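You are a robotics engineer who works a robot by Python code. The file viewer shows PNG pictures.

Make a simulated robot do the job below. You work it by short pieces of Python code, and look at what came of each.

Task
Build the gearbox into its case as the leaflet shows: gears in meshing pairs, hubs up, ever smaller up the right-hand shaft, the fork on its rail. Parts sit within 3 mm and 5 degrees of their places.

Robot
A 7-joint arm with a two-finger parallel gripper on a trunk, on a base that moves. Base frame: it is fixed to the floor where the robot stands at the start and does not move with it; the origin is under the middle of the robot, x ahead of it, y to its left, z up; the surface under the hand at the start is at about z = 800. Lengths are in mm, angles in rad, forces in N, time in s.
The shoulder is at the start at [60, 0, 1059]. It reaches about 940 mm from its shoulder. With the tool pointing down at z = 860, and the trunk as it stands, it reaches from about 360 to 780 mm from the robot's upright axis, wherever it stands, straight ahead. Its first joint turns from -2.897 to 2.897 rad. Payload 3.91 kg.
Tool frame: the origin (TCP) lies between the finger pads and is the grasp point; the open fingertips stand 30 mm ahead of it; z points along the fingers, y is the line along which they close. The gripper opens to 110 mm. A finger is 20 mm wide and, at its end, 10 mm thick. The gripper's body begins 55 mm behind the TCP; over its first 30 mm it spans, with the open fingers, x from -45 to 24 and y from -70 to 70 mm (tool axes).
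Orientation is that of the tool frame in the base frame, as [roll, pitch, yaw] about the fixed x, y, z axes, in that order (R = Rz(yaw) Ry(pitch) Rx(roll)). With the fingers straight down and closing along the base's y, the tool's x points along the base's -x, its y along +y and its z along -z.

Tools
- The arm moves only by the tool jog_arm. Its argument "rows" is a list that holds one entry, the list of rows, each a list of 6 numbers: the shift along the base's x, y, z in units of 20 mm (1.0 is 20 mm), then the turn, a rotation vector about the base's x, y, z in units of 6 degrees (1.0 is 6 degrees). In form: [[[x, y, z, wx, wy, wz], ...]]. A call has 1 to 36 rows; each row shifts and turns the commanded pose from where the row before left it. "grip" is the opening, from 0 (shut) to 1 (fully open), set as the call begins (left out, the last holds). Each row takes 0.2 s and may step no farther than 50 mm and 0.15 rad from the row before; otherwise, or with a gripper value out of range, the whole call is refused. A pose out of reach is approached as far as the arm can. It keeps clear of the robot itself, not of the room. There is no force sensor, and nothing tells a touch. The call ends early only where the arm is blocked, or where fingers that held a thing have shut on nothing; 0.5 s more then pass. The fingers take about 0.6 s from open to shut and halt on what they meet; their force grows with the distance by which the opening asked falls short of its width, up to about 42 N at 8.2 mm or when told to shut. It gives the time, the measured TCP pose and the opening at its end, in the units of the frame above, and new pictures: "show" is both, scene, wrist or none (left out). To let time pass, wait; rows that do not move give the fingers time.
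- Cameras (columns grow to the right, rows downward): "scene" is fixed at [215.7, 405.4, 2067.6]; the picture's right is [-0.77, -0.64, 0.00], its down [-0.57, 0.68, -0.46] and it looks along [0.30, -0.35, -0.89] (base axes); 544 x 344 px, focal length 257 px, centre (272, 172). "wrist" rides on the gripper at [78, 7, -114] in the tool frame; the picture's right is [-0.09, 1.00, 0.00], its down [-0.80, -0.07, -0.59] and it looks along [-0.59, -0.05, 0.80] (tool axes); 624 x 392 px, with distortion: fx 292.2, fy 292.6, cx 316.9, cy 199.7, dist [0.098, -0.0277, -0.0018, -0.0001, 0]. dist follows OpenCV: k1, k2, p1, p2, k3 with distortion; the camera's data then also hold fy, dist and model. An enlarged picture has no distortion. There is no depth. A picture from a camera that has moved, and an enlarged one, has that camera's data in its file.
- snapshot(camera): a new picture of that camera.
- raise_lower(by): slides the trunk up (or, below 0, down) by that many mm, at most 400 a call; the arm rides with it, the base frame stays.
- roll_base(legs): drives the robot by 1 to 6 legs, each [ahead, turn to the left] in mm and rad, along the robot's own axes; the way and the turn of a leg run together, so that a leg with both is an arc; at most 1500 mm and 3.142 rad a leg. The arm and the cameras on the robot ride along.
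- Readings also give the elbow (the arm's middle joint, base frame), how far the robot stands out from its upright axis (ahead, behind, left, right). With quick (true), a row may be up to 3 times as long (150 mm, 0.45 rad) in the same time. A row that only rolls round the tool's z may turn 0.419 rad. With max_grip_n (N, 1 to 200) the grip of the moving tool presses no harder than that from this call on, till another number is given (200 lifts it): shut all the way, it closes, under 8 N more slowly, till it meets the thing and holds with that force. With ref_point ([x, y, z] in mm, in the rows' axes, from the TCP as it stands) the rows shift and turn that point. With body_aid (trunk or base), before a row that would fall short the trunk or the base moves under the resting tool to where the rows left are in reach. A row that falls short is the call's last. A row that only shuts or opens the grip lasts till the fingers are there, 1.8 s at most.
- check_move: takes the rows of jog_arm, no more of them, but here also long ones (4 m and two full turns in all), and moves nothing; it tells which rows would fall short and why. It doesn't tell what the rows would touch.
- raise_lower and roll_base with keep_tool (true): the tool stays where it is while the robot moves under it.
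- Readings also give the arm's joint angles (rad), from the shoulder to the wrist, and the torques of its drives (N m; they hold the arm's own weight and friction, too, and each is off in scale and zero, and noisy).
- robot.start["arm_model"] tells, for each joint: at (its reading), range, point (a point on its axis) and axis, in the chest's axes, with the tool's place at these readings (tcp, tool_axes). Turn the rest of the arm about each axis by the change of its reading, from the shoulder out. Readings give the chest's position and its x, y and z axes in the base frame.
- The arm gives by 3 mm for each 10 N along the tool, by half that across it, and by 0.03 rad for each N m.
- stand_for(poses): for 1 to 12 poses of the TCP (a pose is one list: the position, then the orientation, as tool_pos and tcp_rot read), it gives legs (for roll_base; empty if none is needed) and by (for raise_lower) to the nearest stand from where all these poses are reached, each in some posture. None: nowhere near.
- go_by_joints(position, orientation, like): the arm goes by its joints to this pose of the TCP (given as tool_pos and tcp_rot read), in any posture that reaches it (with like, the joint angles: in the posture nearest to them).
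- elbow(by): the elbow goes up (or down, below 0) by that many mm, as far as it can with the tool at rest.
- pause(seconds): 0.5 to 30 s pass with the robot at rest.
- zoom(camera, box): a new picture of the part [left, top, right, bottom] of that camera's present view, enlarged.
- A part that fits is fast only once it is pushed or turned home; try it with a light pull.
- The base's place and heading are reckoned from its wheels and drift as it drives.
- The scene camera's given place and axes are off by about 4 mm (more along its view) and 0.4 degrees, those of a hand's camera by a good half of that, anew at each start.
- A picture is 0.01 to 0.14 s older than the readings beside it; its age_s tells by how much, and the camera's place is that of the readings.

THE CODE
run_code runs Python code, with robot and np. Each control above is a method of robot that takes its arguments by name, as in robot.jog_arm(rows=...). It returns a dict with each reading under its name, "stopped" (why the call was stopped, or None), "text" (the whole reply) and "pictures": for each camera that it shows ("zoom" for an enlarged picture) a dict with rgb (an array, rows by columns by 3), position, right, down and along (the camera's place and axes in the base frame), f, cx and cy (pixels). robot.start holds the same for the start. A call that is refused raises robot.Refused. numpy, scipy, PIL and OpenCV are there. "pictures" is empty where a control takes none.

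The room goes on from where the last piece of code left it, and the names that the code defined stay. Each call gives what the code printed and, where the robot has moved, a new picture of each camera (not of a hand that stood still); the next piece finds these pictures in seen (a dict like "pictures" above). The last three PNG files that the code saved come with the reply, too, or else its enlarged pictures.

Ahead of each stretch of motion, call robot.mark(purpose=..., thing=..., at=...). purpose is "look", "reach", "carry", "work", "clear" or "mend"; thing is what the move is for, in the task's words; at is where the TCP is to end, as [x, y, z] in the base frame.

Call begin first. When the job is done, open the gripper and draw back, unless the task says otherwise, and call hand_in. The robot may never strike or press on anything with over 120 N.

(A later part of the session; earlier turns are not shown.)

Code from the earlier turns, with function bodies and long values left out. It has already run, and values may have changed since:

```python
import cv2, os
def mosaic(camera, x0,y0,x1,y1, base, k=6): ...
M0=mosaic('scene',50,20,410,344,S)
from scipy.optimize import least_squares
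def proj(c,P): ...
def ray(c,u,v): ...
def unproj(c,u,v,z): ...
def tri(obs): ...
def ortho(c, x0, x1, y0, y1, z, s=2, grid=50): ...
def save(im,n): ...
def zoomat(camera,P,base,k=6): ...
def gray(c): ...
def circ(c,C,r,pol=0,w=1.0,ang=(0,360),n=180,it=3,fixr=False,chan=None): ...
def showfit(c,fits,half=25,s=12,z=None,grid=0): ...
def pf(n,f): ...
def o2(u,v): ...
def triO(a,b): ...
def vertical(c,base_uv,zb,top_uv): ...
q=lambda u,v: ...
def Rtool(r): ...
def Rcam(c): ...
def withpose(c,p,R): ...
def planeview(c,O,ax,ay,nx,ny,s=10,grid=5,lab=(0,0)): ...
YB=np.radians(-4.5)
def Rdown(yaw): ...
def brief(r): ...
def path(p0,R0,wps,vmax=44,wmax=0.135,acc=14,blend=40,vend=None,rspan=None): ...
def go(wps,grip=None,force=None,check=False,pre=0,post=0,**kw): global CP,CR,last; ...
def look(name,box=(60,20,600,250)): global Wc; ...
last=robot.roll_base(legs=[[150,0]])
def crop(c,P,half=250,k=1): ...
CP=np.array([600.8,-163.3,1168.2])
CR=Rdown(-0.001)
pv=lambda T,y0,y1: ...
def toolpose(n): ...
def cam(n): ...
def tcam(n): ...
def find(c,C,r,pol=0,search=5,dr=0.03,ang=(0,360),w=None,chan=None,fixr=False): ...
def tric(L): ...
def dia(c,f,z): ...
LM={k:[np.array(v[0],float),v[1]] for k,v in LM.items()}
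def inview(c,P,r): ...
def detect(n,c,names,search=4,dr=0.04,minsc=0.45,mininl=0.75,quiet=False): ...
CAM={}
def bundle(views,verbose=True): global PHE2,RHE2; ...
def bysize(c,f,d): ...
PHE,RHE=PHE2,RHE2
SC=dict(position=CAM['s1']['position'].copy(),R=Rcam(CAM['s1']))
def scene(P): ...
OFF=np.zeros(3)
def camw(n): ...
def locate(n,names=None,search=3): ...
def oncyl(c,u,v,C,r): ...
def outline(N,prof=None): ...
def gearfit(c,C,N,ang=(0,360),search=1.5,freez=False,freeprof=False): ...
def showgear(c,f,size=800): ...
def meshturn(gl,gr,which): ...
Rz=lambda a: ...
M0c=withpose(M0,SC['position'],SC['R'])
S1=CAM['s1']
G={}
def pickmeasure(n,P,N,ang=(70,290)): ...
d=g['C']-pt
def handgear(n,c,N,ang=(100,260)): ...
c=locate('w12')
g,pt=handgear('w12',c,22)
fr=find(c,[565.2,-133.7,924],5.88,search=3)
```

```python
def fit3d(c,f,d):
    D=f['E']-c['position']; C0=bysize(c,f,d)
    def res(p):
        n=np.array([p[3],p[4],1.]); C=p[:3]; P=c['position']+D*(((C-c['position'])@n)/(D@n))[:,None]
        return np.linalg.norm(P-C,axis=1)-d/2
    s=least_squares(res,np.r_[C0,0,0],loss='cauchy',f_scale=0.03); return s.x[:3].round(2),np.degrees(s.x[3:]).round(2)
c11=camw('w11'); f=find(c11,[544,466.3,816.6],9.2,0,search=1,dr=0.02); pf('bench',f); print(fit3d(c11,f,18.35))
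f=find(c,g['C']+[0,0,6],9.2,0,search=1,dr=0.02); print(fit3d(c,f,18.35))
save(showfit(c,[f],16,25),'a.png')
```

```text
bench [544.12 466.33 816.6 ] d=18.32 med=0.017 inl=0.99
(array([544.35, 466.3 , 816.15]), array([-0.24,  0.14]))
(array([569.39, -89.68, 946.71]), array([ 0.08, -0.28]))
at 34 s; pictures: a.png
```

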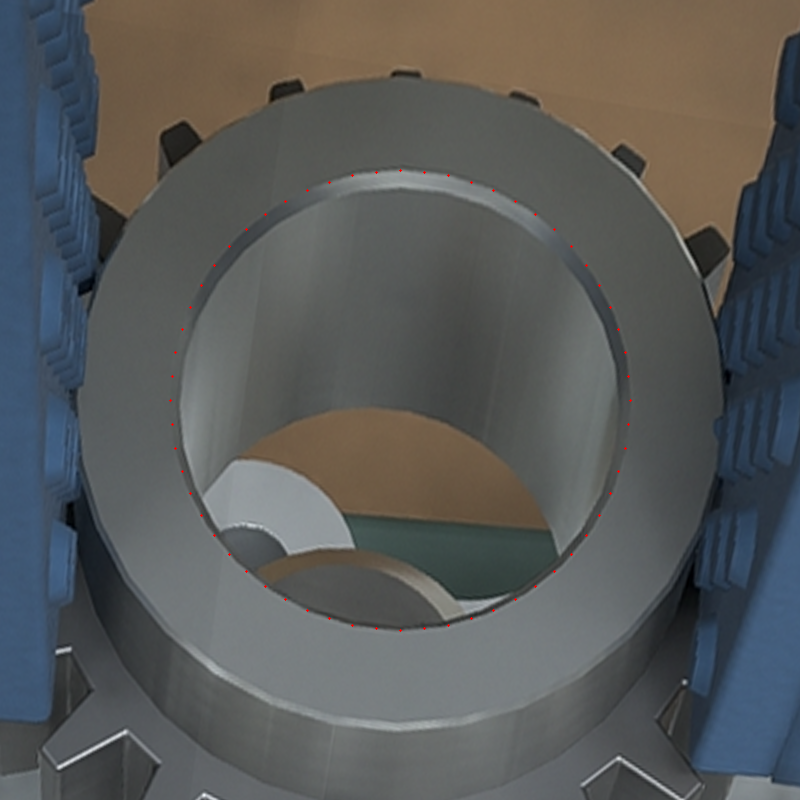

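```python
robot.mark(purpose='carry',thing='smallest gear',at=[567.5,-88.4,892])
go([(CP+[-0.25,0.85,-4],None,5),(CP+[-0.25,0.85,-32],None,9),(CP+[-0.25,0.85,-81],None,14)],blend=2,acc=8)
look('w13',(130,0,620,240)); c=locate('w13'); g,pt=handgear('w13',c,22)
fr=find(c,[568.6,-88.7,924],5.88,search=3); print('left top',bysize(c,fr,11.77),fr['C'])
save(crop(c,[568,-100,880],700)['rgb'],'a.png')
```

```text
{'stopped': None, 'clock': 35.9, 'tool_pos': [567.2, -88.3, 890.7], 'tcp_rot': [-3.141, -0.002, 3.067], 'width': 25.1, 'joint angles': [0.066, 0.4, -0.201, 2.3, 0.176, 0.457, -0.335], 'joint torques': [1.1, -14.2, 0.09, -4.33, 0.0, 0.05, -0.13], 'robot x, y, heading': [152.4, 3.6, 0.002], 'chest position': [151.6, -0.5, 1057.5], 'elbow': [396.7, -21.1, 1395.7]}
9 rows; cmd [568.75 -86.45 891.  ] err [-1.55 -1.85 -0.3 ] roterr [-0.0004  0.002   0.0039]
cam in tool [  77.28    7.11 -113.55] [-0.0011 -0.0018 -0.0002]
w13 xbL(-0.16,0.02 d28.82 s0.32 i0.70) xbR(0.82,0.89 d29.36 s0.04 i0.45) h3(-0.01,0.02 d6.32 s0.84 i1.00) xh4(-0.77,0.81 d6.76 s0.13 i0.58) xh5(0.71,0.43 d6.48 s0.14 i0.53) h6(-0.02,-0.01 d6.31 s0.78 i1.00) h7(-0.02,-0.01 d6.32 s0.78 i1.00) h8(-0.01,-0.01 d6.32 s0.83 i1.00) h9(-0.01,0.02 d6.33 s0.87 i1.00) big(0.05,0.00 d51.90 s0.78 i0.88) boss(0.01,-0.02 d19.72 s0.82 i0.82) dr(0.02,0.00 d24.61 s0.74 i1.00)
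pose corr [ 0.28 -0.26  0.94  0.93 -0.14  0.1 ] res px {'h3': 0.2, 'h6': 0.1, 'h7': 0.1, 'h8': 0.1, 'h9': 0.3, 'big': 0.5, 'boss': 0.2, 'dr': 0.2} 
TCP [567.71 -88.56 891.42] tool z [-1.8e-03  4.0e-04 -1.0e+00]
gear 22 [568.85 -89.01 860.56] phase deg 13.10 score 0.57
bore chamfer [569.52 -89.06 866.56] d=18.38 med=0.018 inl=0.96
gear top - TCP [  1.14  -0.44 -30.86]
left top [568.2184631  -88.61812656 924.55091635] [568.75315563 -88.69589708 924.        ]
at 36 s; pictures: scene, wrist, a.png
```

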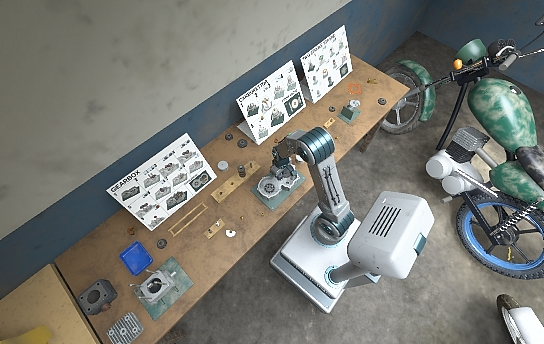

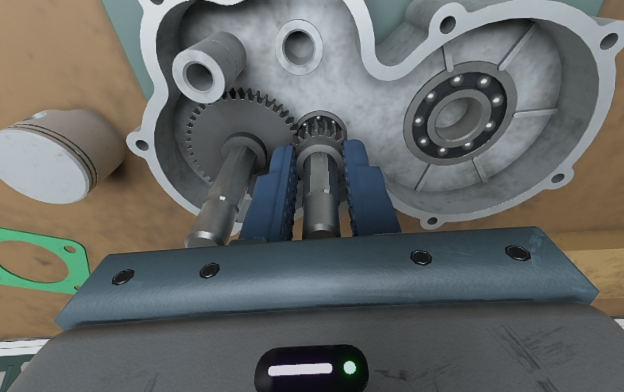

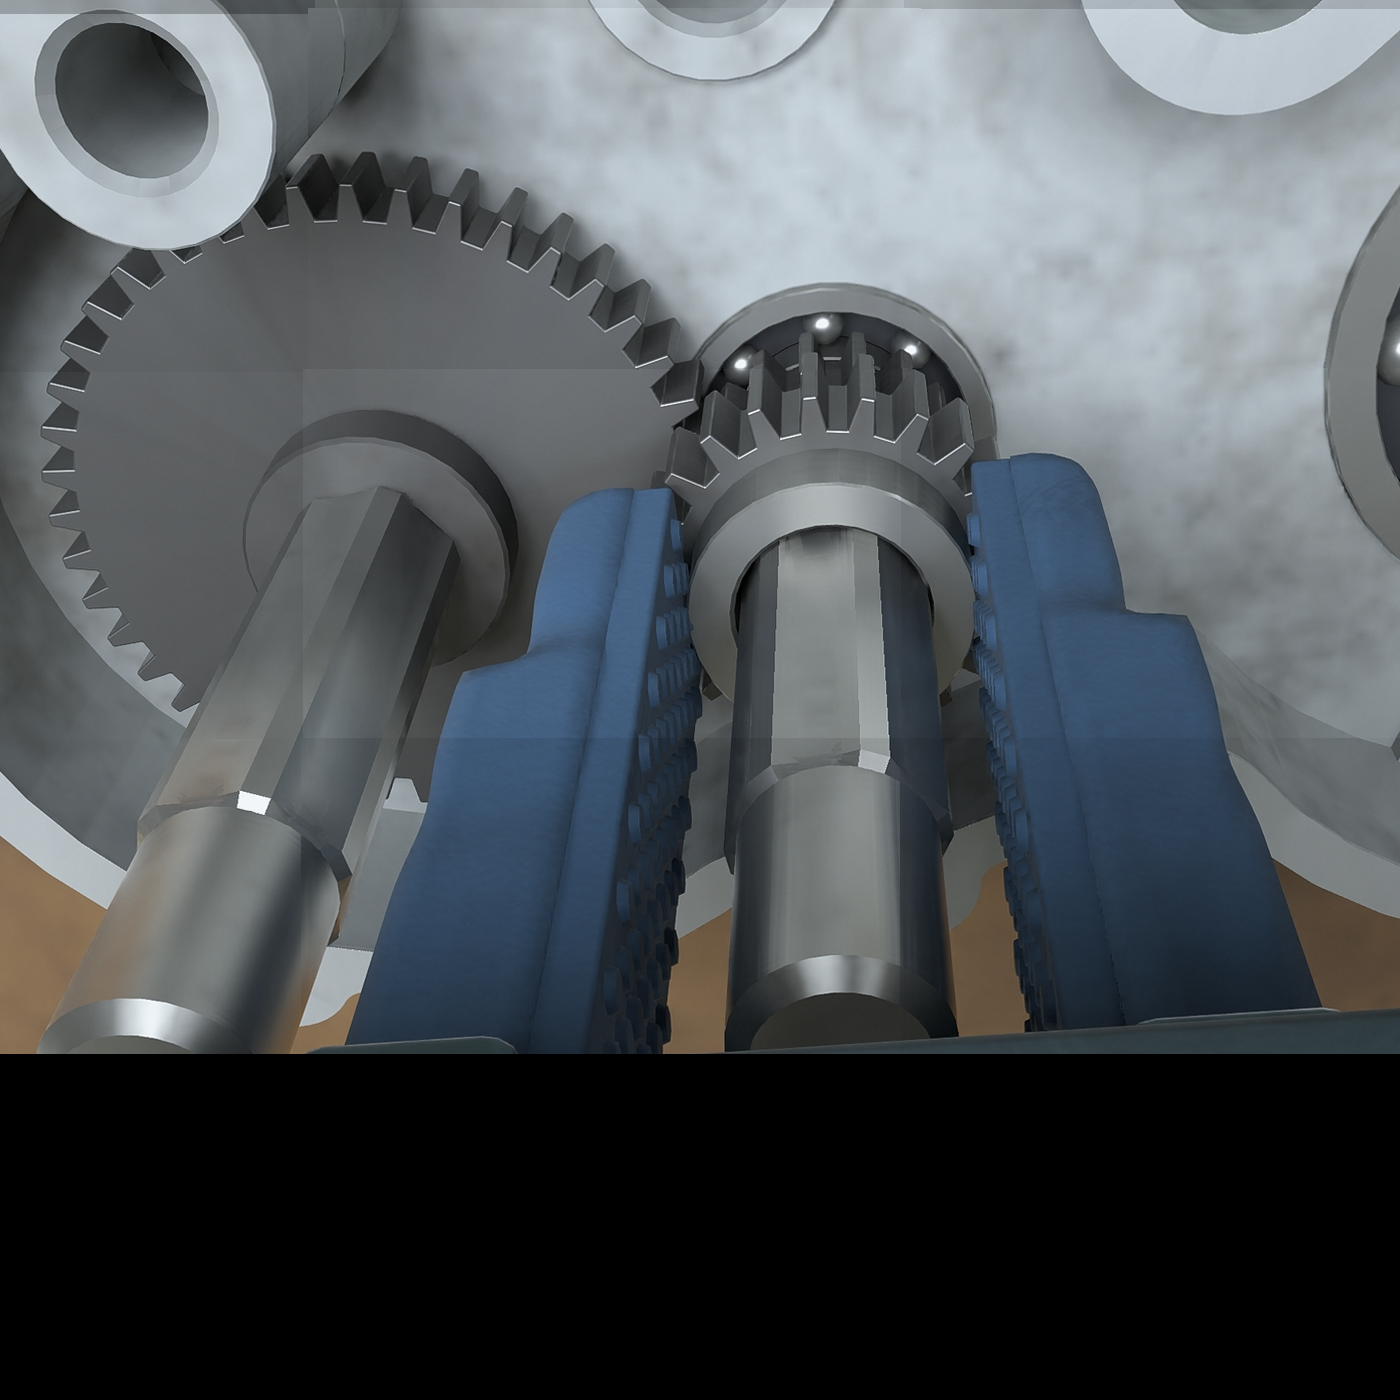

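```python
gL=g
for z in (850,851): f=find(c,[565,-133.5,z],13,0,search=1.5,dr=0.02,ang=(100,220)); pf('hubR',f)
EU=np.array([0.0807,0.9967,0]); EN=np.array([0.9967,-0.0807,0])
BL=unproj(S1,470,689,800); BK=unproj(S1,342,580,800); print('BL',BL,BL@EU,'back',BK,BK@EU)
d=ray(S1,337,416); TL=S1['position']+d*((BL-S1['position'])@EU)/(d@EU); print('TL',TL, 'n',BL@EN,TL@EN,BK@EN)
print('gB n,u',G['gB']@EN,G['gB']@EU,'gA',G['gA']@EN,G['gA']@EU)
im=S1['rgb'].copy()
def poly(im,c,P,col=(255,0,0),closed=True): cv2.polylines(im,[np.round(proj(c,P)).astype(np.int32)],closed,col,1,cv2.LINE_AA)
Wp=np.array([600.5,-163.5,1373.3]); ax=np.array([0.418,0.909,0]); e1=np.array([0,0,1.]); e2=np.cross(ax,e1); t=np.linspace(0,2*np.pi,40)[:,None]
for s in (-50,50): poly(im,S1,Wp+ax*s+35*(np.cos(t)*e1+np.sin(t)*e2))
Tp=Wp-[0,0,205]
poly(im,S1,Tp+[0,0,120]+40*(np.cos(t)*ax+np.sin(t)*e2),(0,255,0))
for z in (55,85): poly(im,S1,Tp+np.array([[-24,-70,z],[45,-70,z],[45,70,z],[-24,70,z]]),(255,255,0))
save(cv2.resize(im[270:700,520:850],None,fx=3,fy=3,interpolation=cv2.INTER_CUBIC),'a.png')
```

```text
hubR [ 565.3  -133.73  850.  ] d=26.18 med=0.019 inl=0.96
hubR [ 564.83 -133.38  851.  ] d=26.03 med=0.020 inl=0.96
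BL [ 810.68033924 -187.57745749  800.        ] -121.53654850338897 back [ 998.09260678 -202.56464594  800.        ] -121.3501092382876
TL [ 958.18439004 -199.52044625 1065.04022624] n 823.1425949414698 971.1236815663339 1011.1458681061055
gB n,u 894.7218315301873 -60.19926618616792 gA 985.4401180775294 -35.09397849896077
at 36 s; pictures: a.png
```

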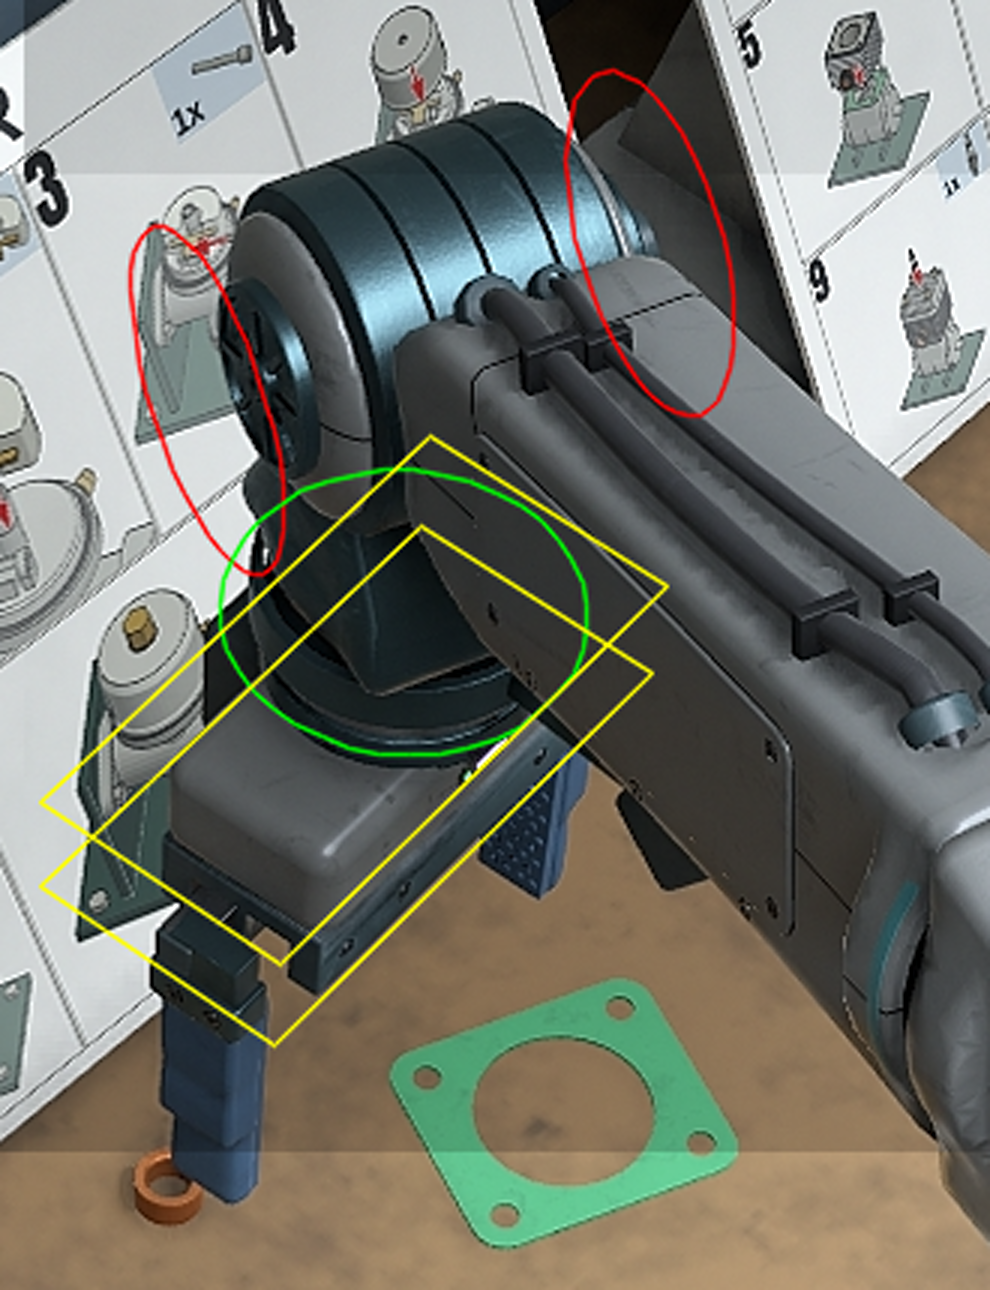

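```python
R90=Rdown(YB-np.pi/2)
wps=[([CP[0],CP[1],990],None),([860,-112,975],R90),([887.5,-127,915],None),([887.5,-129.5,856],None,25)]
go(wps,blend=[15,60,30],check=True)
robot.mark(purpose='clear',thing='smallest gear',at=[567.5,-88.4,958])
go([([CP[0],CP[1],958],None)],grip=34,vend=20,pre=1)
robot.mark(purpose='reach',thing='largest gear',at=[886.5,-132,841])
go(wps,blend=[15,60,30],grip=38)
def camang(c,P,half):
    d=c['position']-P; a=np.degrees(np.arctan2(d[1],d[0])); return (a-half,a+half)
def tcp_of(c):
    Rt=Rcam(c)@RHE.T; return c['position']-Rt@PHE,Rt
def pickmeasure(n,P,N,search=6):
    c=camw(n); pt,Rt=tcp_of(c)
    f=find(c,[P[0],P[1],817],13,-1,search=search,dr=0.02); pf('hub',f)
    b=find(c,f['C'],9.15,0,search=0.3,dr=0.012); print('3d',fit3d(c,b,18.27))
    g=gearfit(c,f['C']-[0,0,7],N,ang=camang(c,f['C'],110),search=0.9,freez=True)
    print('TCP',pt.round(2),'tool z',Rt[:,2].round(4),'gear top - TCP',(g['C']-pt).round(2))
    save(np.hstack([showgear(c,g,600),showfit(c,[f,b],20,15)[:600]]),'a.png'); return g,f,pt
look('w14',(160,20,480,240)); g,f,pt=pickmeasure('w14',G['gB'],38)
z=scene([900,-140,930]); save(cv2.resize(z['rgb'],None,fx=2,fy=2,interpolation=cv2.INTER_CUBIC),'b.png')
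```

```text
20 every row is in reach
{'stopped': None, 'clock': 37.4, 'tool_pos': [567.2, -87.8, 959.0], 'tcp_rot': [-3.141, 0.0, 3.067], 'width': 34.1, 'joint angles': [0.017, 0.239, -0.248, 2.258, 0.096, 0.654, -0.26], 'joint torques': [0.89, -12.38, 0.12, -5.67, 0.03, 0.02, -0.12], 'robot x, y, heading': [152.4, 3.6, 0.002], 'chest position': [151.8, -0.6, 1057.4], 'elbow': [336.6, -14.8, 1420.3]}
5 rows; cmd [568.75 -86.45 958.  ] err [-1.55 -1.35  1.  ] roterr [-0.0006  0.      0.0039]
{'stopped': None, 'clock': 41.5, 'tool_pos': [887.5, -132.3, 857.5], 'tcp_rot': [-3.137, 0.0, 1.492], 'width': 38.0, 'joint angles': [0.002, 1.171, -0.463, 0.908, 0.466, 1.152, 1.253], 'joint torques': [0.45, -27.39, -2.82, -6.62, 0.0, -0.09, -0.06], 'robot x, y, heading': [152.4, 3.6, 0.002], 'chest position': [151.8, -0.6, 1057.4], 'elbow': [573.6, -19.0, 1175.9]}
19 rows; cmd [ 887.5 -129.5  856. ] err [ 0.  -2.8  1.5] roterr [ 0.0004  0.0046 -0.0003]
cam in tool [  79.47    7.35 -113.03] [-0.0023 -0.0001 -0.0012]
hub [ 886.07 -131.5   817.  ] d=25.56 med=0.017 inl=1.00
3d (array([ 886.03, -131.75,  816.5 ]), array([0.  , 0.13]))
gear 38 [ 886.08 -131.36  810.17] phase deg 8.03 score 0.68
TCP [ 887.65 -131.38  856.99] tool z [-0.004   0.0011 -1.    ] gear top - TCP [-1.570e+00  2.000e-02 -4.681e+01]
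at 42 s; pictures: scene, wrist, a.png, b.png
```

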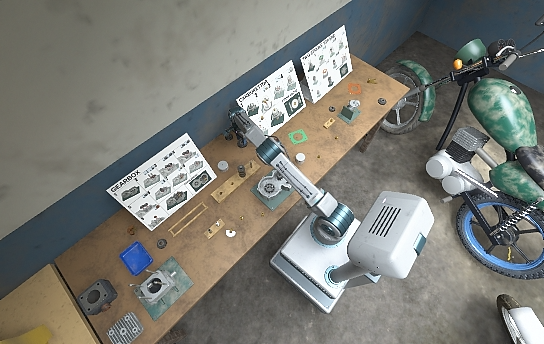

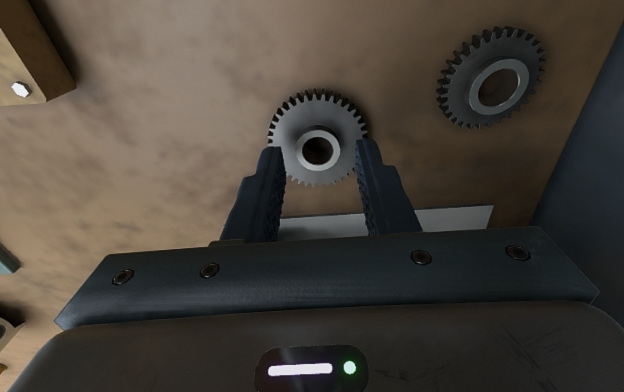

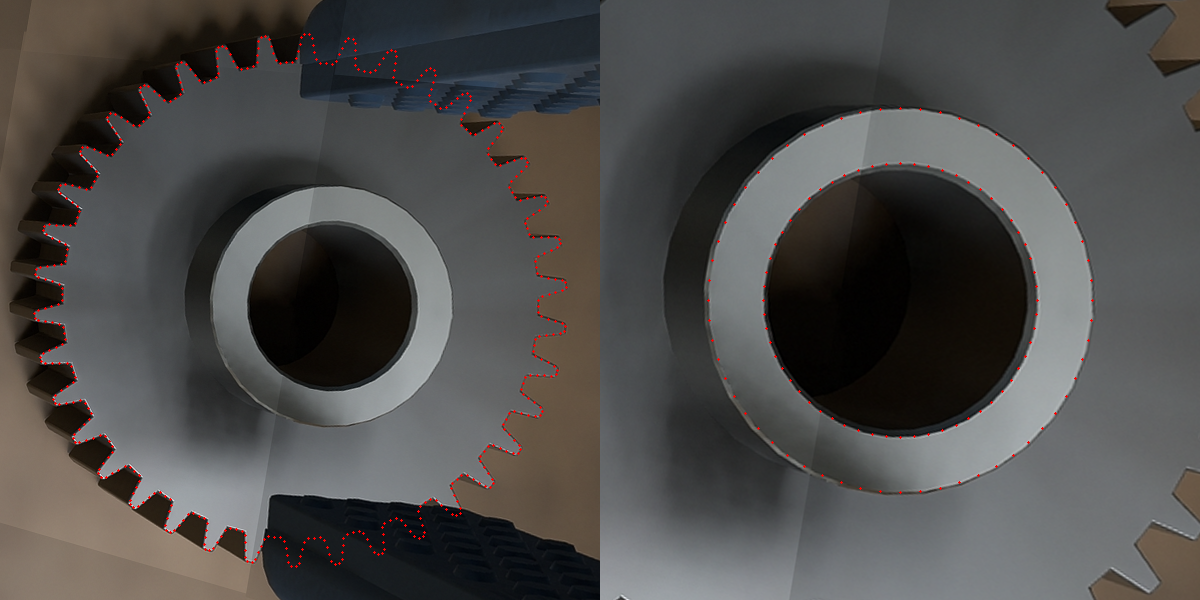

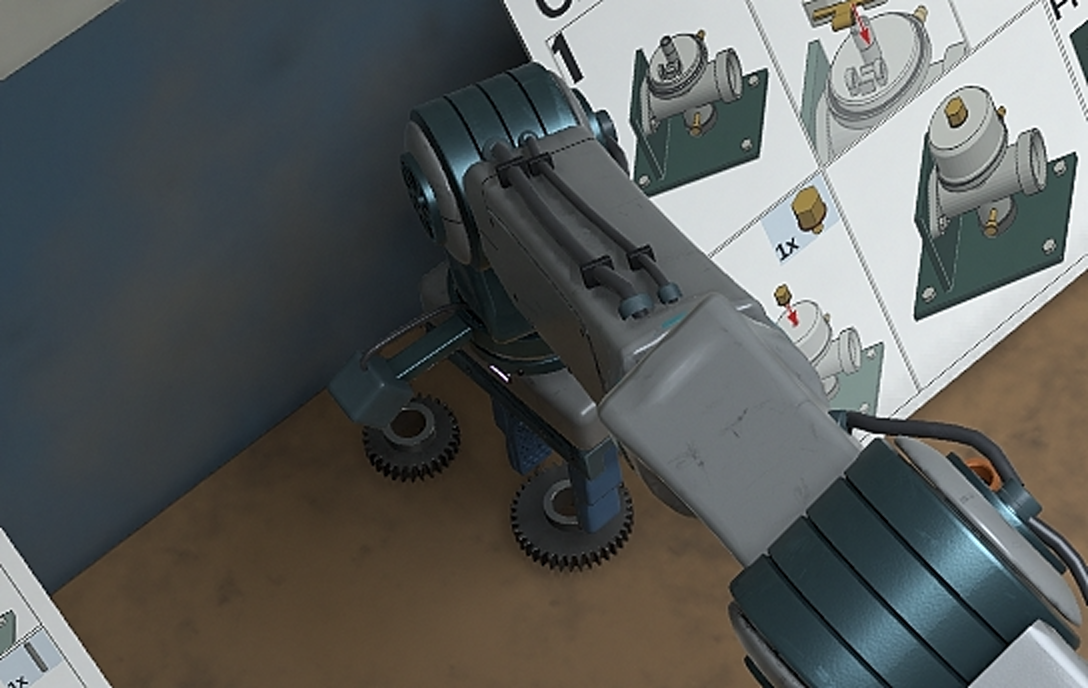

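```python
d=g['C']-pt
go([(CP+[d[0],d[1],d[2]+30.6],None)],vmax=10)
go([],grip=0,pre=1)
assert 23<last['width']<28
dy=meshturn(gL,g,'R'); print(np.degrees(dy))
robot.mark(purpose='carry',thing='largest gear',at=[565,-133.5,891.5])
go([(CP+[0,3,70],None),([690,-130,1000],None),([566.2,-131.7,1000],Rz(dy)*CR),([566.2,-131.7,972],None,20)],blend=[35,60,20])
def handgear(n,c,N,half=80):
    pt,Rt=tcp_of(c)
    g=gearfit(c,pt-[0,0,30.7],N,ang=camang(c,pt,half),search=1.8,freez=True)
    f=find(c,g['C']+[0,0,7],9.15,0,search=1,dr=0.012); pf('bore chamfer',f); print('3d',fit3d(c,f,18.27))
    print('gear top - TCP',(g['C']-pt).round(2)); return g,pt
CASE2=['h1','h2','h3','h4','h5','h6','h7','h8','h9','big','boss','dr']
look('w15',(80,0,580,240)); c=locate('w15',CASE2); g,pt=handgear('w15',c,38)
fr=find(c,[568.6,-88.7,924],5.88,search=3); print('left top',bysize(c,fr,11.77),fr['C'])
gL=gearfit(c,[568.8,-88.9,861],22,ang=(-20,200),search=0.9,freez=True); print(np.degrees(meshturn(gL,g,'R')))
save(crop(c,[565,-110,900],750)['rgb'],'a.png')
```

```text
{'stopped': None, 'clock': 42.6, 'tool_pos': [885.0, -131.5, 841.2], 'tcp_rot': [-3.137, 0.0, 1.492], 'width': 38.0, 'joint angles': [0.002, 1.185, -0.456, 0.929, 0.471, 1.119, 1.246], 'joint torques': [0.95, -26.44, -2.67, -7.0, -0.06, 0.03, -0.13], 'robot x, y, heading': [152.4, 3.6, 0.002], 'chest position': [151.7, -0.6, 1057.4], 'elbow': [577.8, -16.6, 1170.8]}
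3 rows; cmd [ 885.93 -129.48  839.79] err [-0.93 -2.02  1.41] roterr [ 0.0004  0.0046 -0.0003]
{'stopped': None, 'clock': 43.1, 'tool_pos': [885.0, -131.6, 841.2], 'tcp_rot': [-3.138, 0.0, 1.492], 'width': 24.7, 'joint angles': [0.002, 1.185, -0.456, 0.929, 0.471, 1.117, 1.246], 'joint torques': [0.59, -27.05, -2.88, -5.95, -0.01, -0.19, -0.09], 'robot x, y, heading': [152.4, 3.6, 0.002], 'chest position': [151.6, -0.5, 1057.4], 'elbow': [577.8, -16.6, 1170.8]}
1 rows; cmd [ 885.93 -129.48  839.79] err [-0.93 -2.12  1.41] roterr [ 0.0003  0.0036 -0.0003]
0.7605474081316999
{'stopped': None, 'clock': 46.2, 'tool_pos': [564.4, -133.7, 973.6], 'tcp_rot': [3.138, 0.001, 1.499], 'width': 25.1, 'joint angles': [-0.22, 0.272, -0.653, 2.215, 0.253, 0.721, 1.035], 'joint torques': [0.22, -12.56, -1.4, -6.34, -0.14, 0.02, -0.05], 'robot x, y, heading': [152.4, 3.6, 0.002], 'chest position': [151.7, -0.5, 1057.3], 'elbow': [344.5, 7.0, 1418.3]}
13 rows; cmd [ 566.2 -131.7  972. ] err [-1.8 -2.   1.6] roterr [-0.0012 -0.0035 -0.0065]
cam in tool [  76.71    7.72 -114.15] [-0.003   0.0001 -0.0017]
w15 h1(0.04,-0.01 d6.32 s0.91 i1.00) h2(0.00,0.00 d6.28 s0.90 i1.00) xh3(0.14,0.15 d6.09 s0.23 i0.59) h4(0.06,0.02 d6.32 s0.86 i1.00) h5(0.02,-0.02 d6.32 s0.82 i1.00) boss(-0.06,0.04 d19.70 s0.88 i0.98) dr(-0.08,-0.02 d24.54 s0.80 i1.00)
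pose corr [ 0.25 -0.73 -0.58  1.86  0.38  0.88] res px {'h1': 0.4, 'h2': 0.0, 'h4': 0.5, 'h5': 0.3, 'boss': 0.6, 'dr': 0.6} 
TCP [ 564.93 -134.7   972.92] tool z [ 0.004   0.0014 -1.    ]
gear 38 [ 564.71 -134.81  941.84] phase deg 8.30 score 0.76
bore chamfer [ 564.7  -134.85  948.84] d=18.19 med=0.018 inl=1.00
3d (array([ 564.66, -135.07,  948.45]), array([-0.39, -0.21]))
gear top - TCP [ -0.22  -0.11 -31.08]
left top [568.81050952 -88.54782777 924.73835369] [568.78051512 -88.68795212 924.        ]
gear 22 [568.8  -88.98 860.09] phase deg 13.38 score 0.77
0.3329295485182939
at 46 s; pictures: scene, wrist, a.png
```

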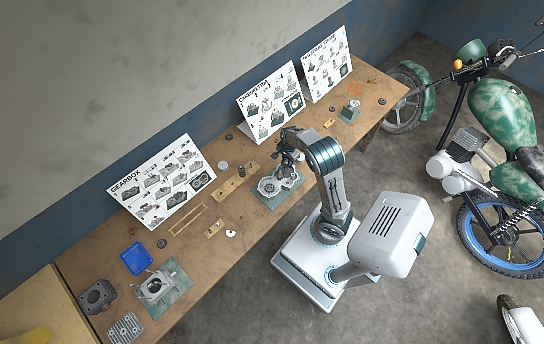

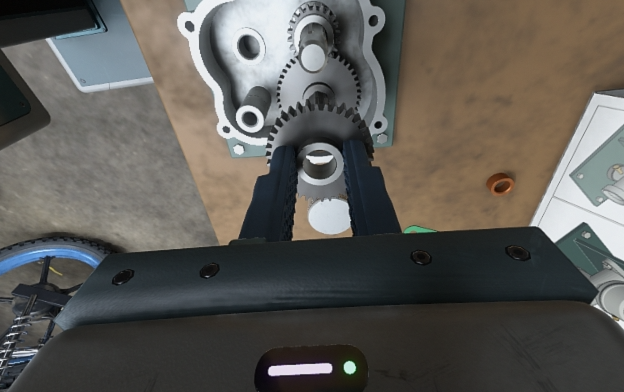

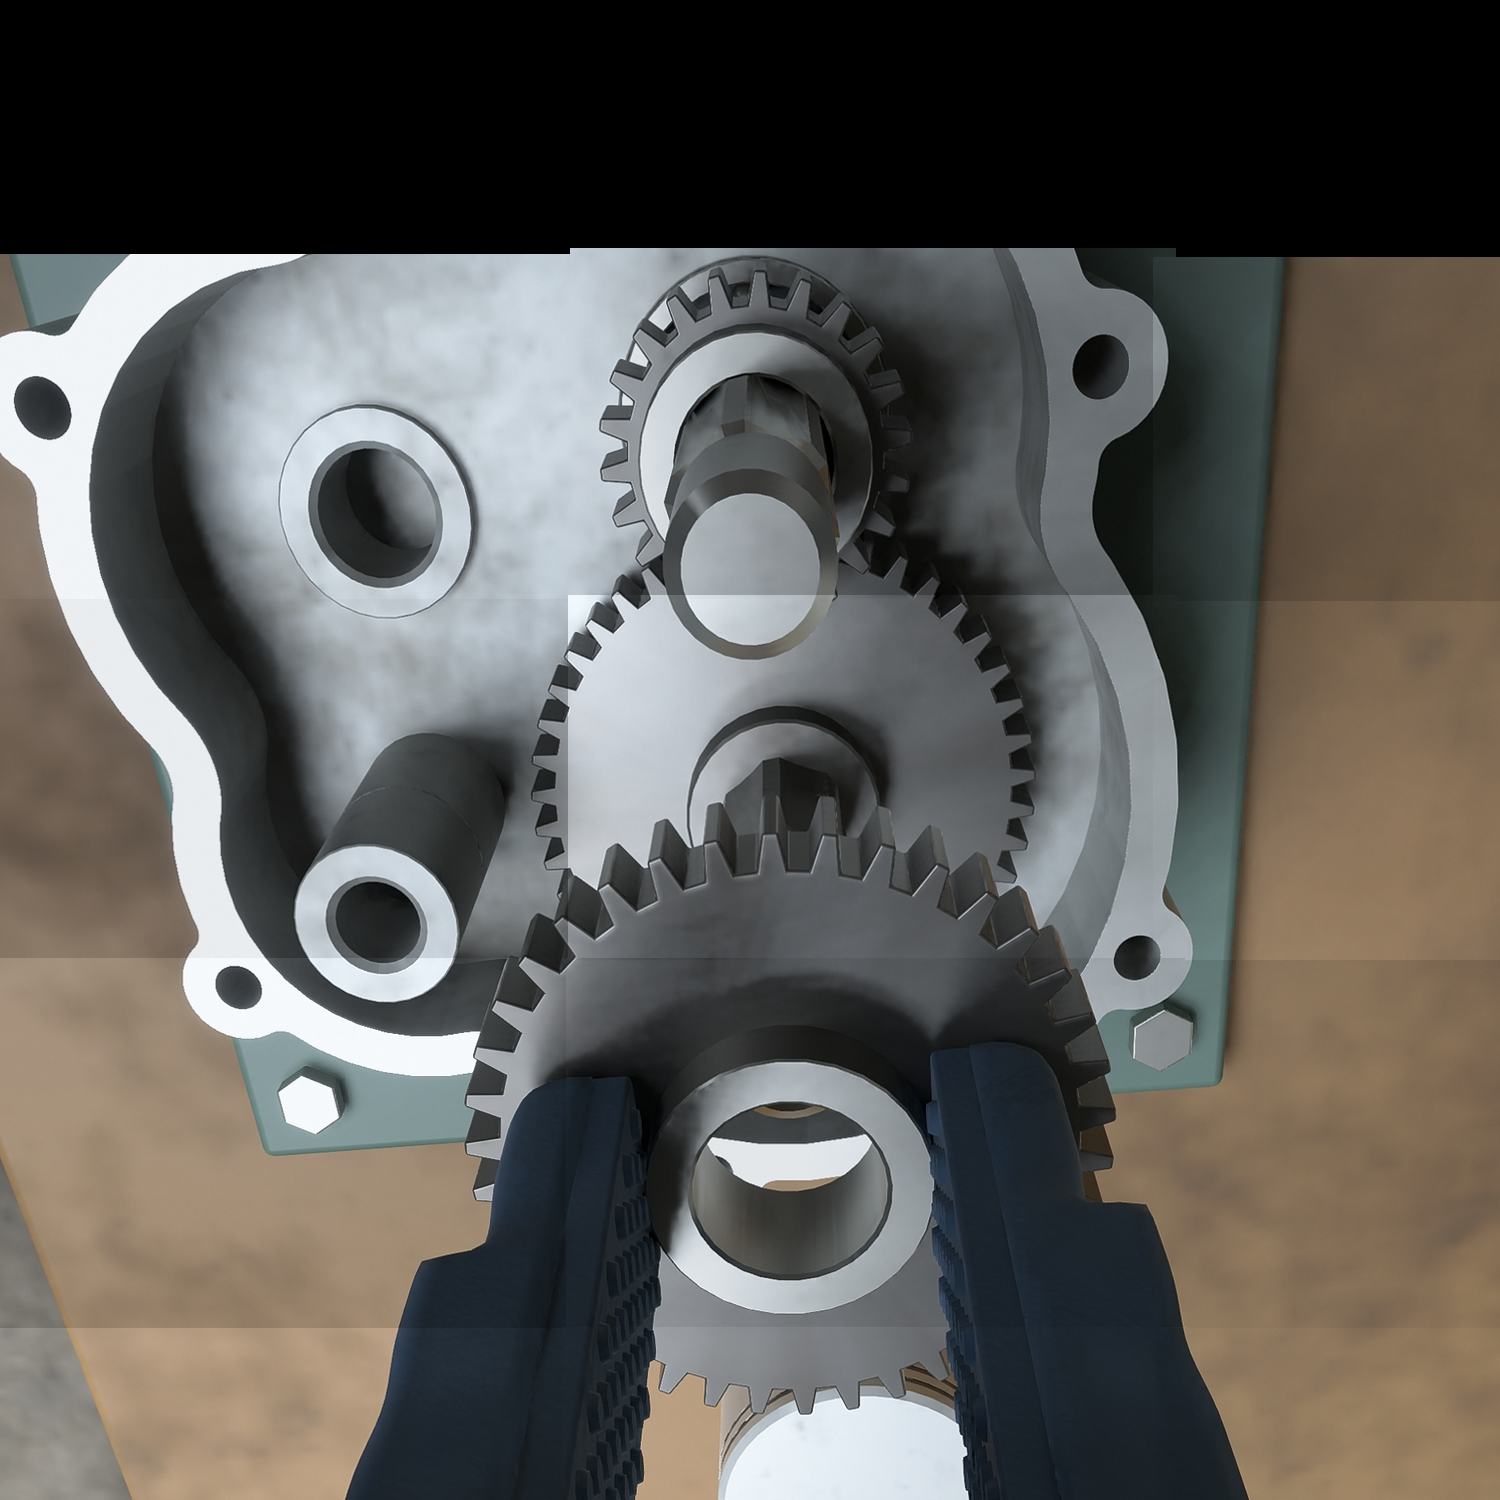

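```python
SH={'L':np.array([568.7,-88.72]),'R':np.array([565.02,-133.52])}
def slide(g,side,ztop,dy=0,extra=1.6):
    d=SH[side]-g['C'][:2]; d=(Rz(-OFF[2]).as_matrix()[:2,:2]@d); h=g['C'][2]-ztop+extra; print('slide',d.round(2),round(h,1),np.degrees(dy).round(2))
    assert np.linalg.norm(d)<12
    top=g['C'][2]-10-924
    go([(CP+[d[0],d[1],-(top-3)],Rz(dy)*CR,6),(CP+[d[0],d[1],-min(top+26,h-4)],None,9),(CP+[d[0],d[1],-h],None,13)],blend=2,acc=8)
robot.mark(purpose='carry',thing='largest gear',at=[565.2,-133.4,891.5])
slide(g,'R',860.5,meshturn(gL,g,'R'))
look('w16',(40,0,580,240)); c=locate('w16',CASE2); pt,_=tcp_of(c)
g=gearfit(c,[565,-133.5,860.5],38,ang=(110,170),search=0.9); gL=gearfit(c,[568.8,-88.9,860.5],22,ang=(60,200),search=0.9)
print('gear top by hand',pt[2]-31.08)
save(crop(c,[565,-115,870],750)['rgb'],'a.png')
```

```text
slide [0.31 1.29] 82.9 0.33
{'stopped': None, 'clock': 48.2, 'tool_pos': [565.2, -131.3, 891.4], 'tcp_rot': [3.137, 0.0, 1.507], 'width': 25.1, 'joint angles': [-0.08, 0.456, -0.506, 2.267, 0.456, 0.511, 0.85], 'joint torques': [0.08, -12.19, -1.28, -3.76, 0.06, -0.24, -0.04], 'robot x, y, heading': [152.4, 3.6, 0.002], 'chest position': [151.6, -1.8, 1059.0], 'elbow': [409.3, -3.5, 1383.5]}
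9 rows; cmd [ 566.51 -130.41  889.06] err [-1.31 -0.89  2.34] roterr [-0.0003 -0.0046 -0.0043]
cam in tool [  77.11    7.62 -113.87] [-0.0001  0.0013 -0.0024]
w16 h1(0.04,0.01 d6.33 s0.91 i1.00) h2(-0.02,0.01 d6.34 s0.91 i1.00) h3(0.06,0.03 d6.36 s0.47 i0.83) h4(0.04,0.02 d6.31 s0.83 i1.00) h5(0.01,-0.03 d6.33 s0.83 i1.00) boss(-0.05,0.03 d19.63 s0.60 i0.90) dr(-0.14,-0.03 d24.60 s0.80 i1.00)
pose corr [ 0.28 -1.62  0.53 -0.07  0.81  0.77] res px {'h1': 0.5, 'h2': 0.2, 'h3': 0.6, 'h4': 0.5, 'h5': 0.4, 'boss': 0.7, 'dr': 1.4} 
TCP [ 565.62 -133.16  891.82] tool z [ 0.0033  0.0011 -1.    ]
gear 38 [ 565.26 -133.43  860.5 ] phase deg 8.67 score 0.80
gear 22 [568.79 -88.96 860.5 ] phase deg 13.40 score 0.81
gear top by hand 860.7449035830589
at 48 s; pictures: scene, wrist, a.png
```

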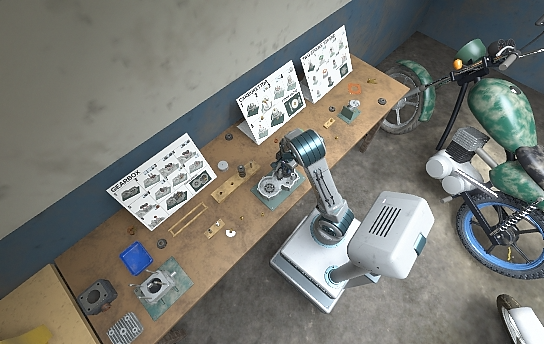

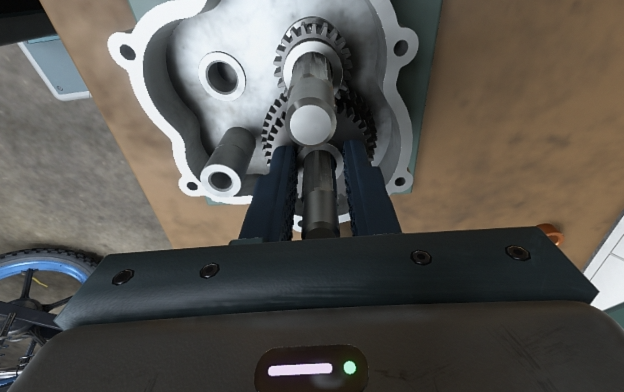

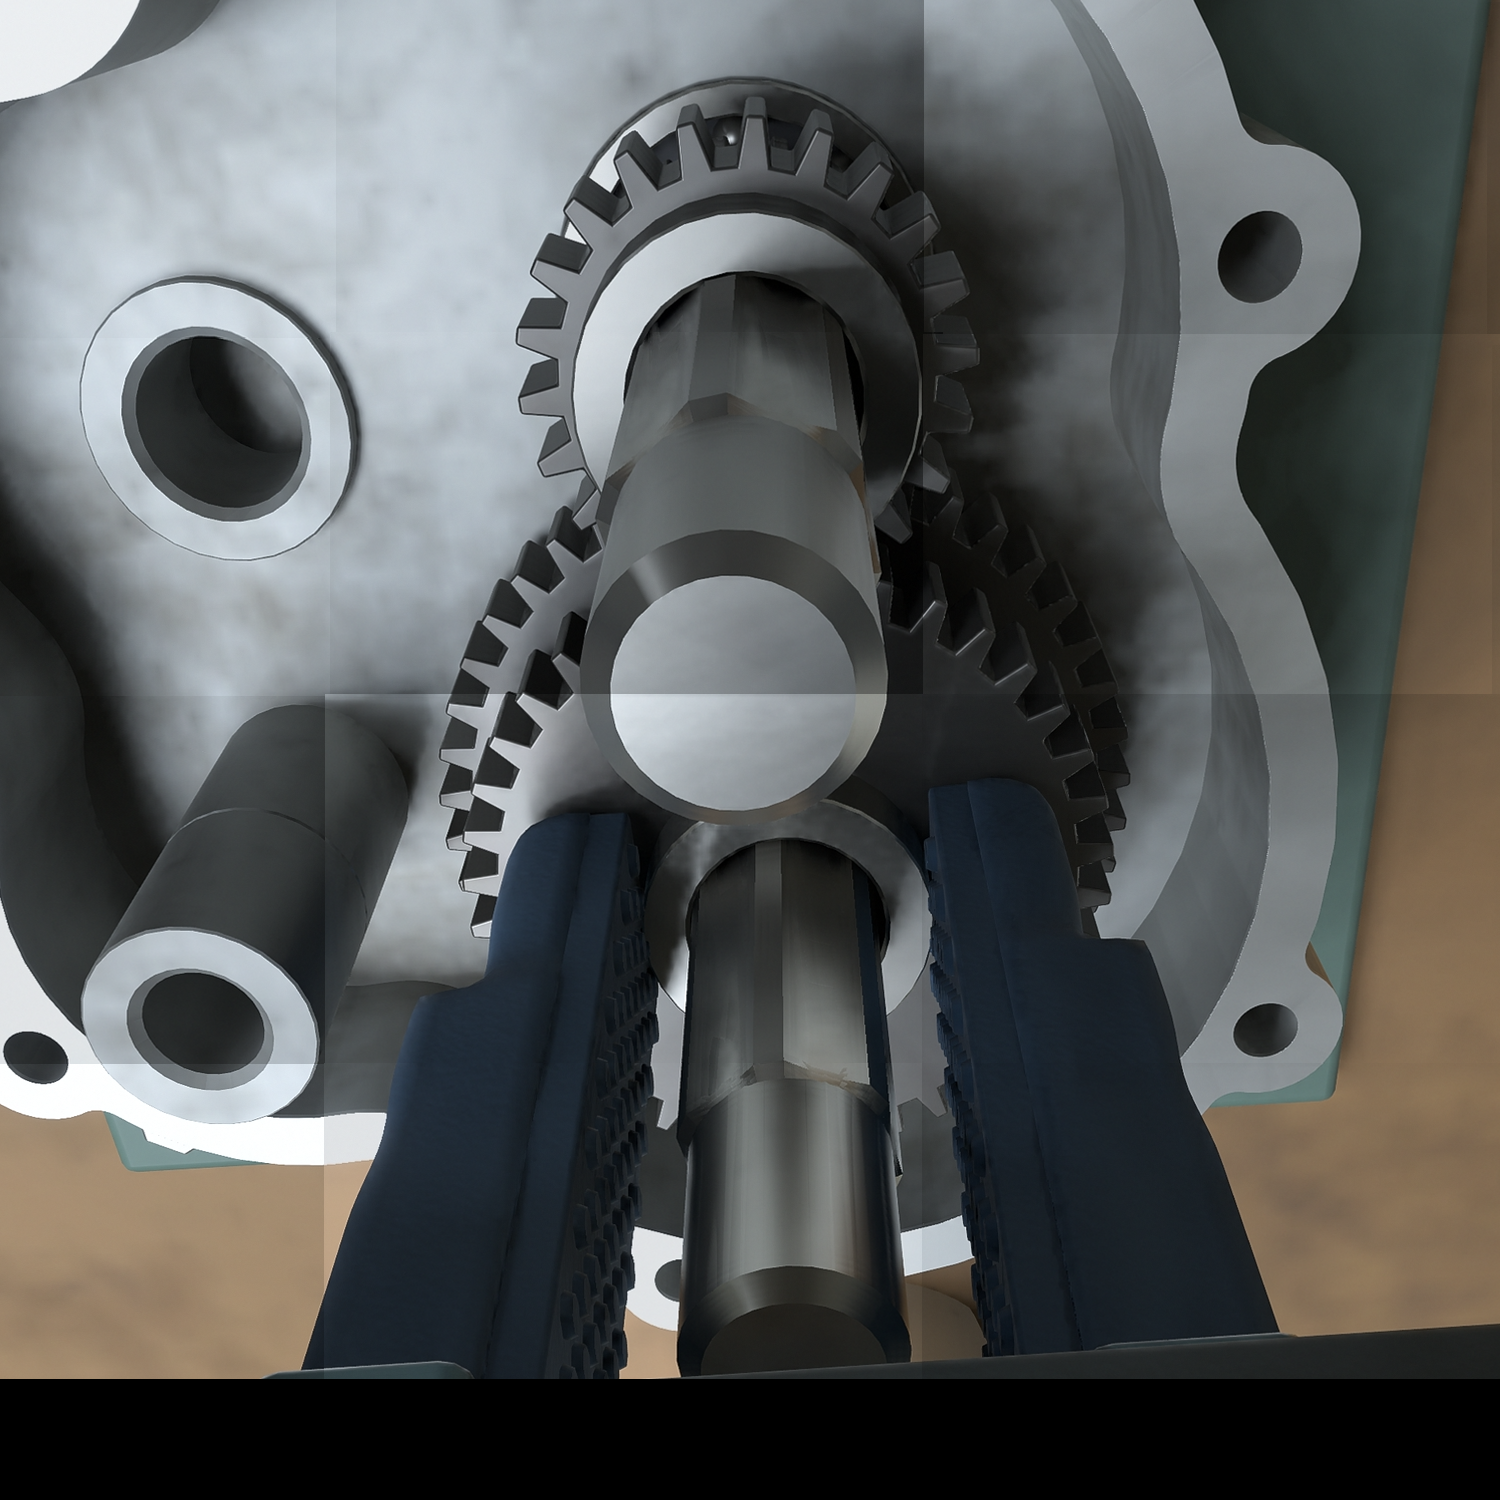

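```python
gR=g
def virt(P,yaw,stand):
    "a pose as seen from stand (x,y,h), placed at the present stand"
    x,y,h=stand; x0,y0,h0=last['robot x, y, heading']
    Q=Rz(h0-h).apply(np.array(P,float)-[x,y,0])+[x0,y0,0]
    return [float(v) for v in np.r_[Q,Rdown(yaw+h0-h).as_euler('xyz')]]
for ang in (100,110,120,130,140):
    a=np.radians(ang); P=[212+520*np.cos(a),520*np.sin(a),910]
    print(ang,robot.stand_for(poses=[virt(P,a-0.5,last['robot x, y, heading'])])['text'].replace('\n',' '))
    # sweep there by rows
    rows=[[0,0,5,0,0,0]]; p=CP+[0,0,100]; a0=np.arctan2(p[1],p[0]-212); ap=a0
    for aa in np.linspace(a0,a,9)[1:]:
        q_=np.array([212+520*np.cos(aa),520*np.sin(aa),p[2]]); rows.append([float(v) for v in np.r_[(q_-p)/20,0,0,np.degrees(aa-ap)/6]]); p=q_; ap=aa
    rows.append([0,0,-4,0,0,0]); print('   ',robot.check_move(rows=[rows])['text'])
for x in (925,930,935,940,945):
    print(x-212,robot.check_move(rows=[[[0,0,5,0,0,0],[(x-CP[0]-40)/20,-CP[1]/20,0,0,0,0],[2,0,-3,0,0,0],[0,0,-4.4,0,0,0]]])['text'][:150])
z=robot.zoom(camera='wrist',box=[0,0,156,98])['pictures']['zoom']; save(z['rgb'],'a.png')
s=robot.zoom(camera='scene',box=[265,225,355,305])['pictures']['zoom']; s=withpose(s,SC['position'],SC['R']); save(cv2.resize(s['rgb'],None,fx=2,fy=2),'b.png')
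```

```text
100 legs: [] by: 0.0
    every row is in reach
110 legs: [] by: 0.0
    every row is in reach
120 legs: [] by: 0.0
    every row is in reach
130 legs: [] by: 0.0
    every row is in reach
140 legs: [] by: 0.0
    every row is in reach
713 every row is in reach
718 every row is in reach
723 every row is in reach
728 every row is in reach
733 every row is in reach
at 48 s; pictures: scene, wrist, a.png, b.png
```

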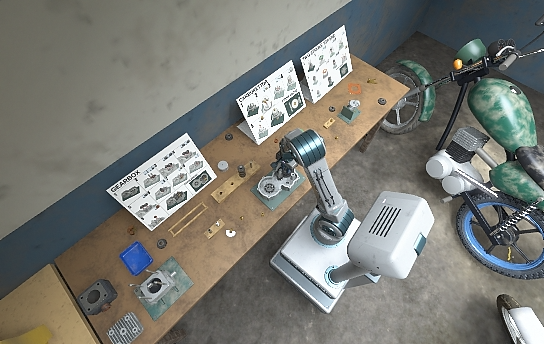

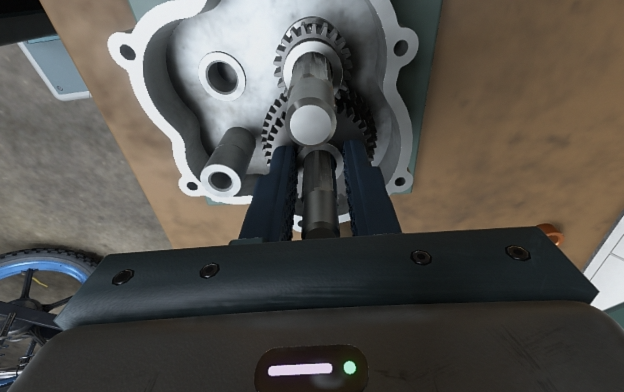

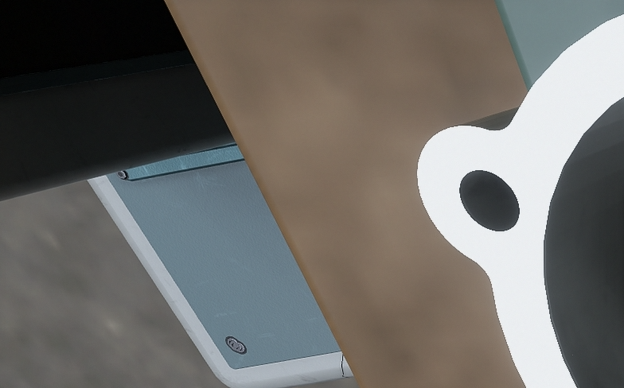

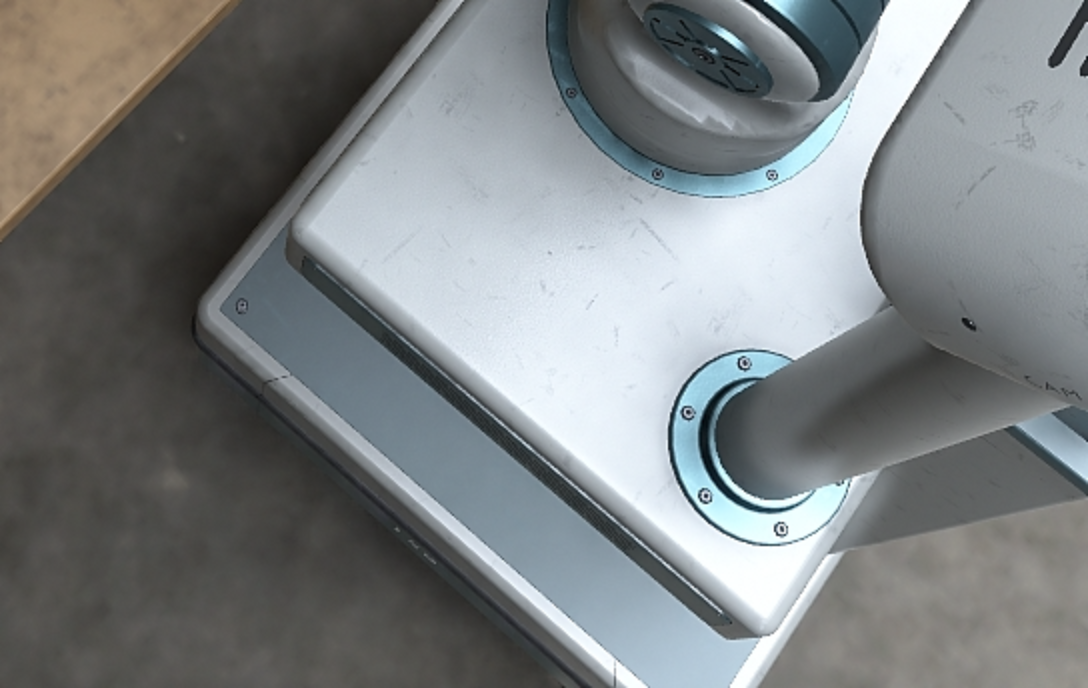

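```python
print('FL',unproj(s,145,120,900),'RL',unproj(s,385,316,900),'edge n',unproj(s,60,50,800)@EN,unproj(s,10,103,800)@EN, unproj(S1,1375,352,800)@EN)
def simlegs(legs,st=None):
    x,y,h=st if st is not None else last['robot x, y, heading']; mx=-1e9
    for d,a in legs:
        for i in range(100):
            h+=a/200; x+=d/100*np.cos(h); y+=d/100*np.sin(h); h+=a/200
            Q=Rz(h).apply([[170,220,0],[170,-125,0],[-122,220,0],[-122,-125,0],[-250,110,0],[-250,-110,0]])+[x,y,0]; mx=max(mx,(Q@EN).max())
    sh=np.array([x+60*np.cos(h),y+60*np.sin(h)])
    out={k:(round(float(np.linalg.norm(P[:2]-sh))),round(float(np.degrees((np.arctan2(*(P[:2]-sh)[::-1])-h+np.pi)%(2*np.pi)-np.pi)))) for k,P in dict(G,L=LM['bL'][0],R=LM['bR'][0],dr=LM['dr'][0],boss=LM['boss'][0],rail=LM['rail'][0],fork=np.array([572,-1045.])).items()}
    print(np.round([x,y,h],2),'max n %.0f'%mx,out); return [x,y,h]
st=simlegs([[-25,-1.8],[310,0.4]]); st3=simlegs([[-430,-0.4],[200,1.5]],st)
st=simlegs([[-25,-1.72],[310,0.3]]); st3=simlegs([[-430,-0.3],[160,1.4]],st)
```

```text
FL [313.25923493 221.09318824 900.        ] RL [ 25.1012008  213.82992224 900.        ] edge n 426.84173818442474 424.14938879740646 429.89620542560704
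[ 130.46 -287.21   -1.4 ] max n 418 {'gD': (906, 144), 'gB': (776, 96), 'gA': (870, 96), 'gC': (1099, 134), 'gE': (668, 15), 'gF': (599, 45), 'L': (500, 111), 'R': (475, 107), 'dr': (455, 114), 'boss': (433, 110), 'rail': (665, 107), 'fork': (821, 22)}
[232.84 -17.72  -0.3 ] max n 453 {'gD': (561, 80), 'gB': (605, 8), 'gA': (694, 11), 'gC': (762, 66), 'gE': (927, -65), 'gF': (738, -45), 'L': (283, 6), 'R': (292, -3), 'dr': (235, 3), 'boss': (244, -6), 'rail': (443, 16), 'fork': (1048, -57)}
[ 138.86 -288.57   -1.42] max n 417 {'gD': (904, 145), 'gB': (770, 98), 'gA': (864, 97), 'gC': (1096, 136), 'gE': (663, 15), 'gF': (592, 46), 'L': (494, 113), 'R': (469, 108), 'dr': (450, 116), 'boss': (427, 112), 'rail': (659, 109), 'fork': (816, 23)}
[214.98  14.5   -0.32] max n 440 {'gD': (542, 78), 'gB': (628, 6), 'gA': (716, 9), 'gC': (752, 65), 'gE': (960, -63), 'gF': (774, -44), 'L': (308, 2), 'R': (320, -6), 'dr': (261, -1), 'boss': (274, -9), 'rail': (462, 13), 'fork': (1083, -56)}
at 48 s; pictures: none, as the robot has not moved
```

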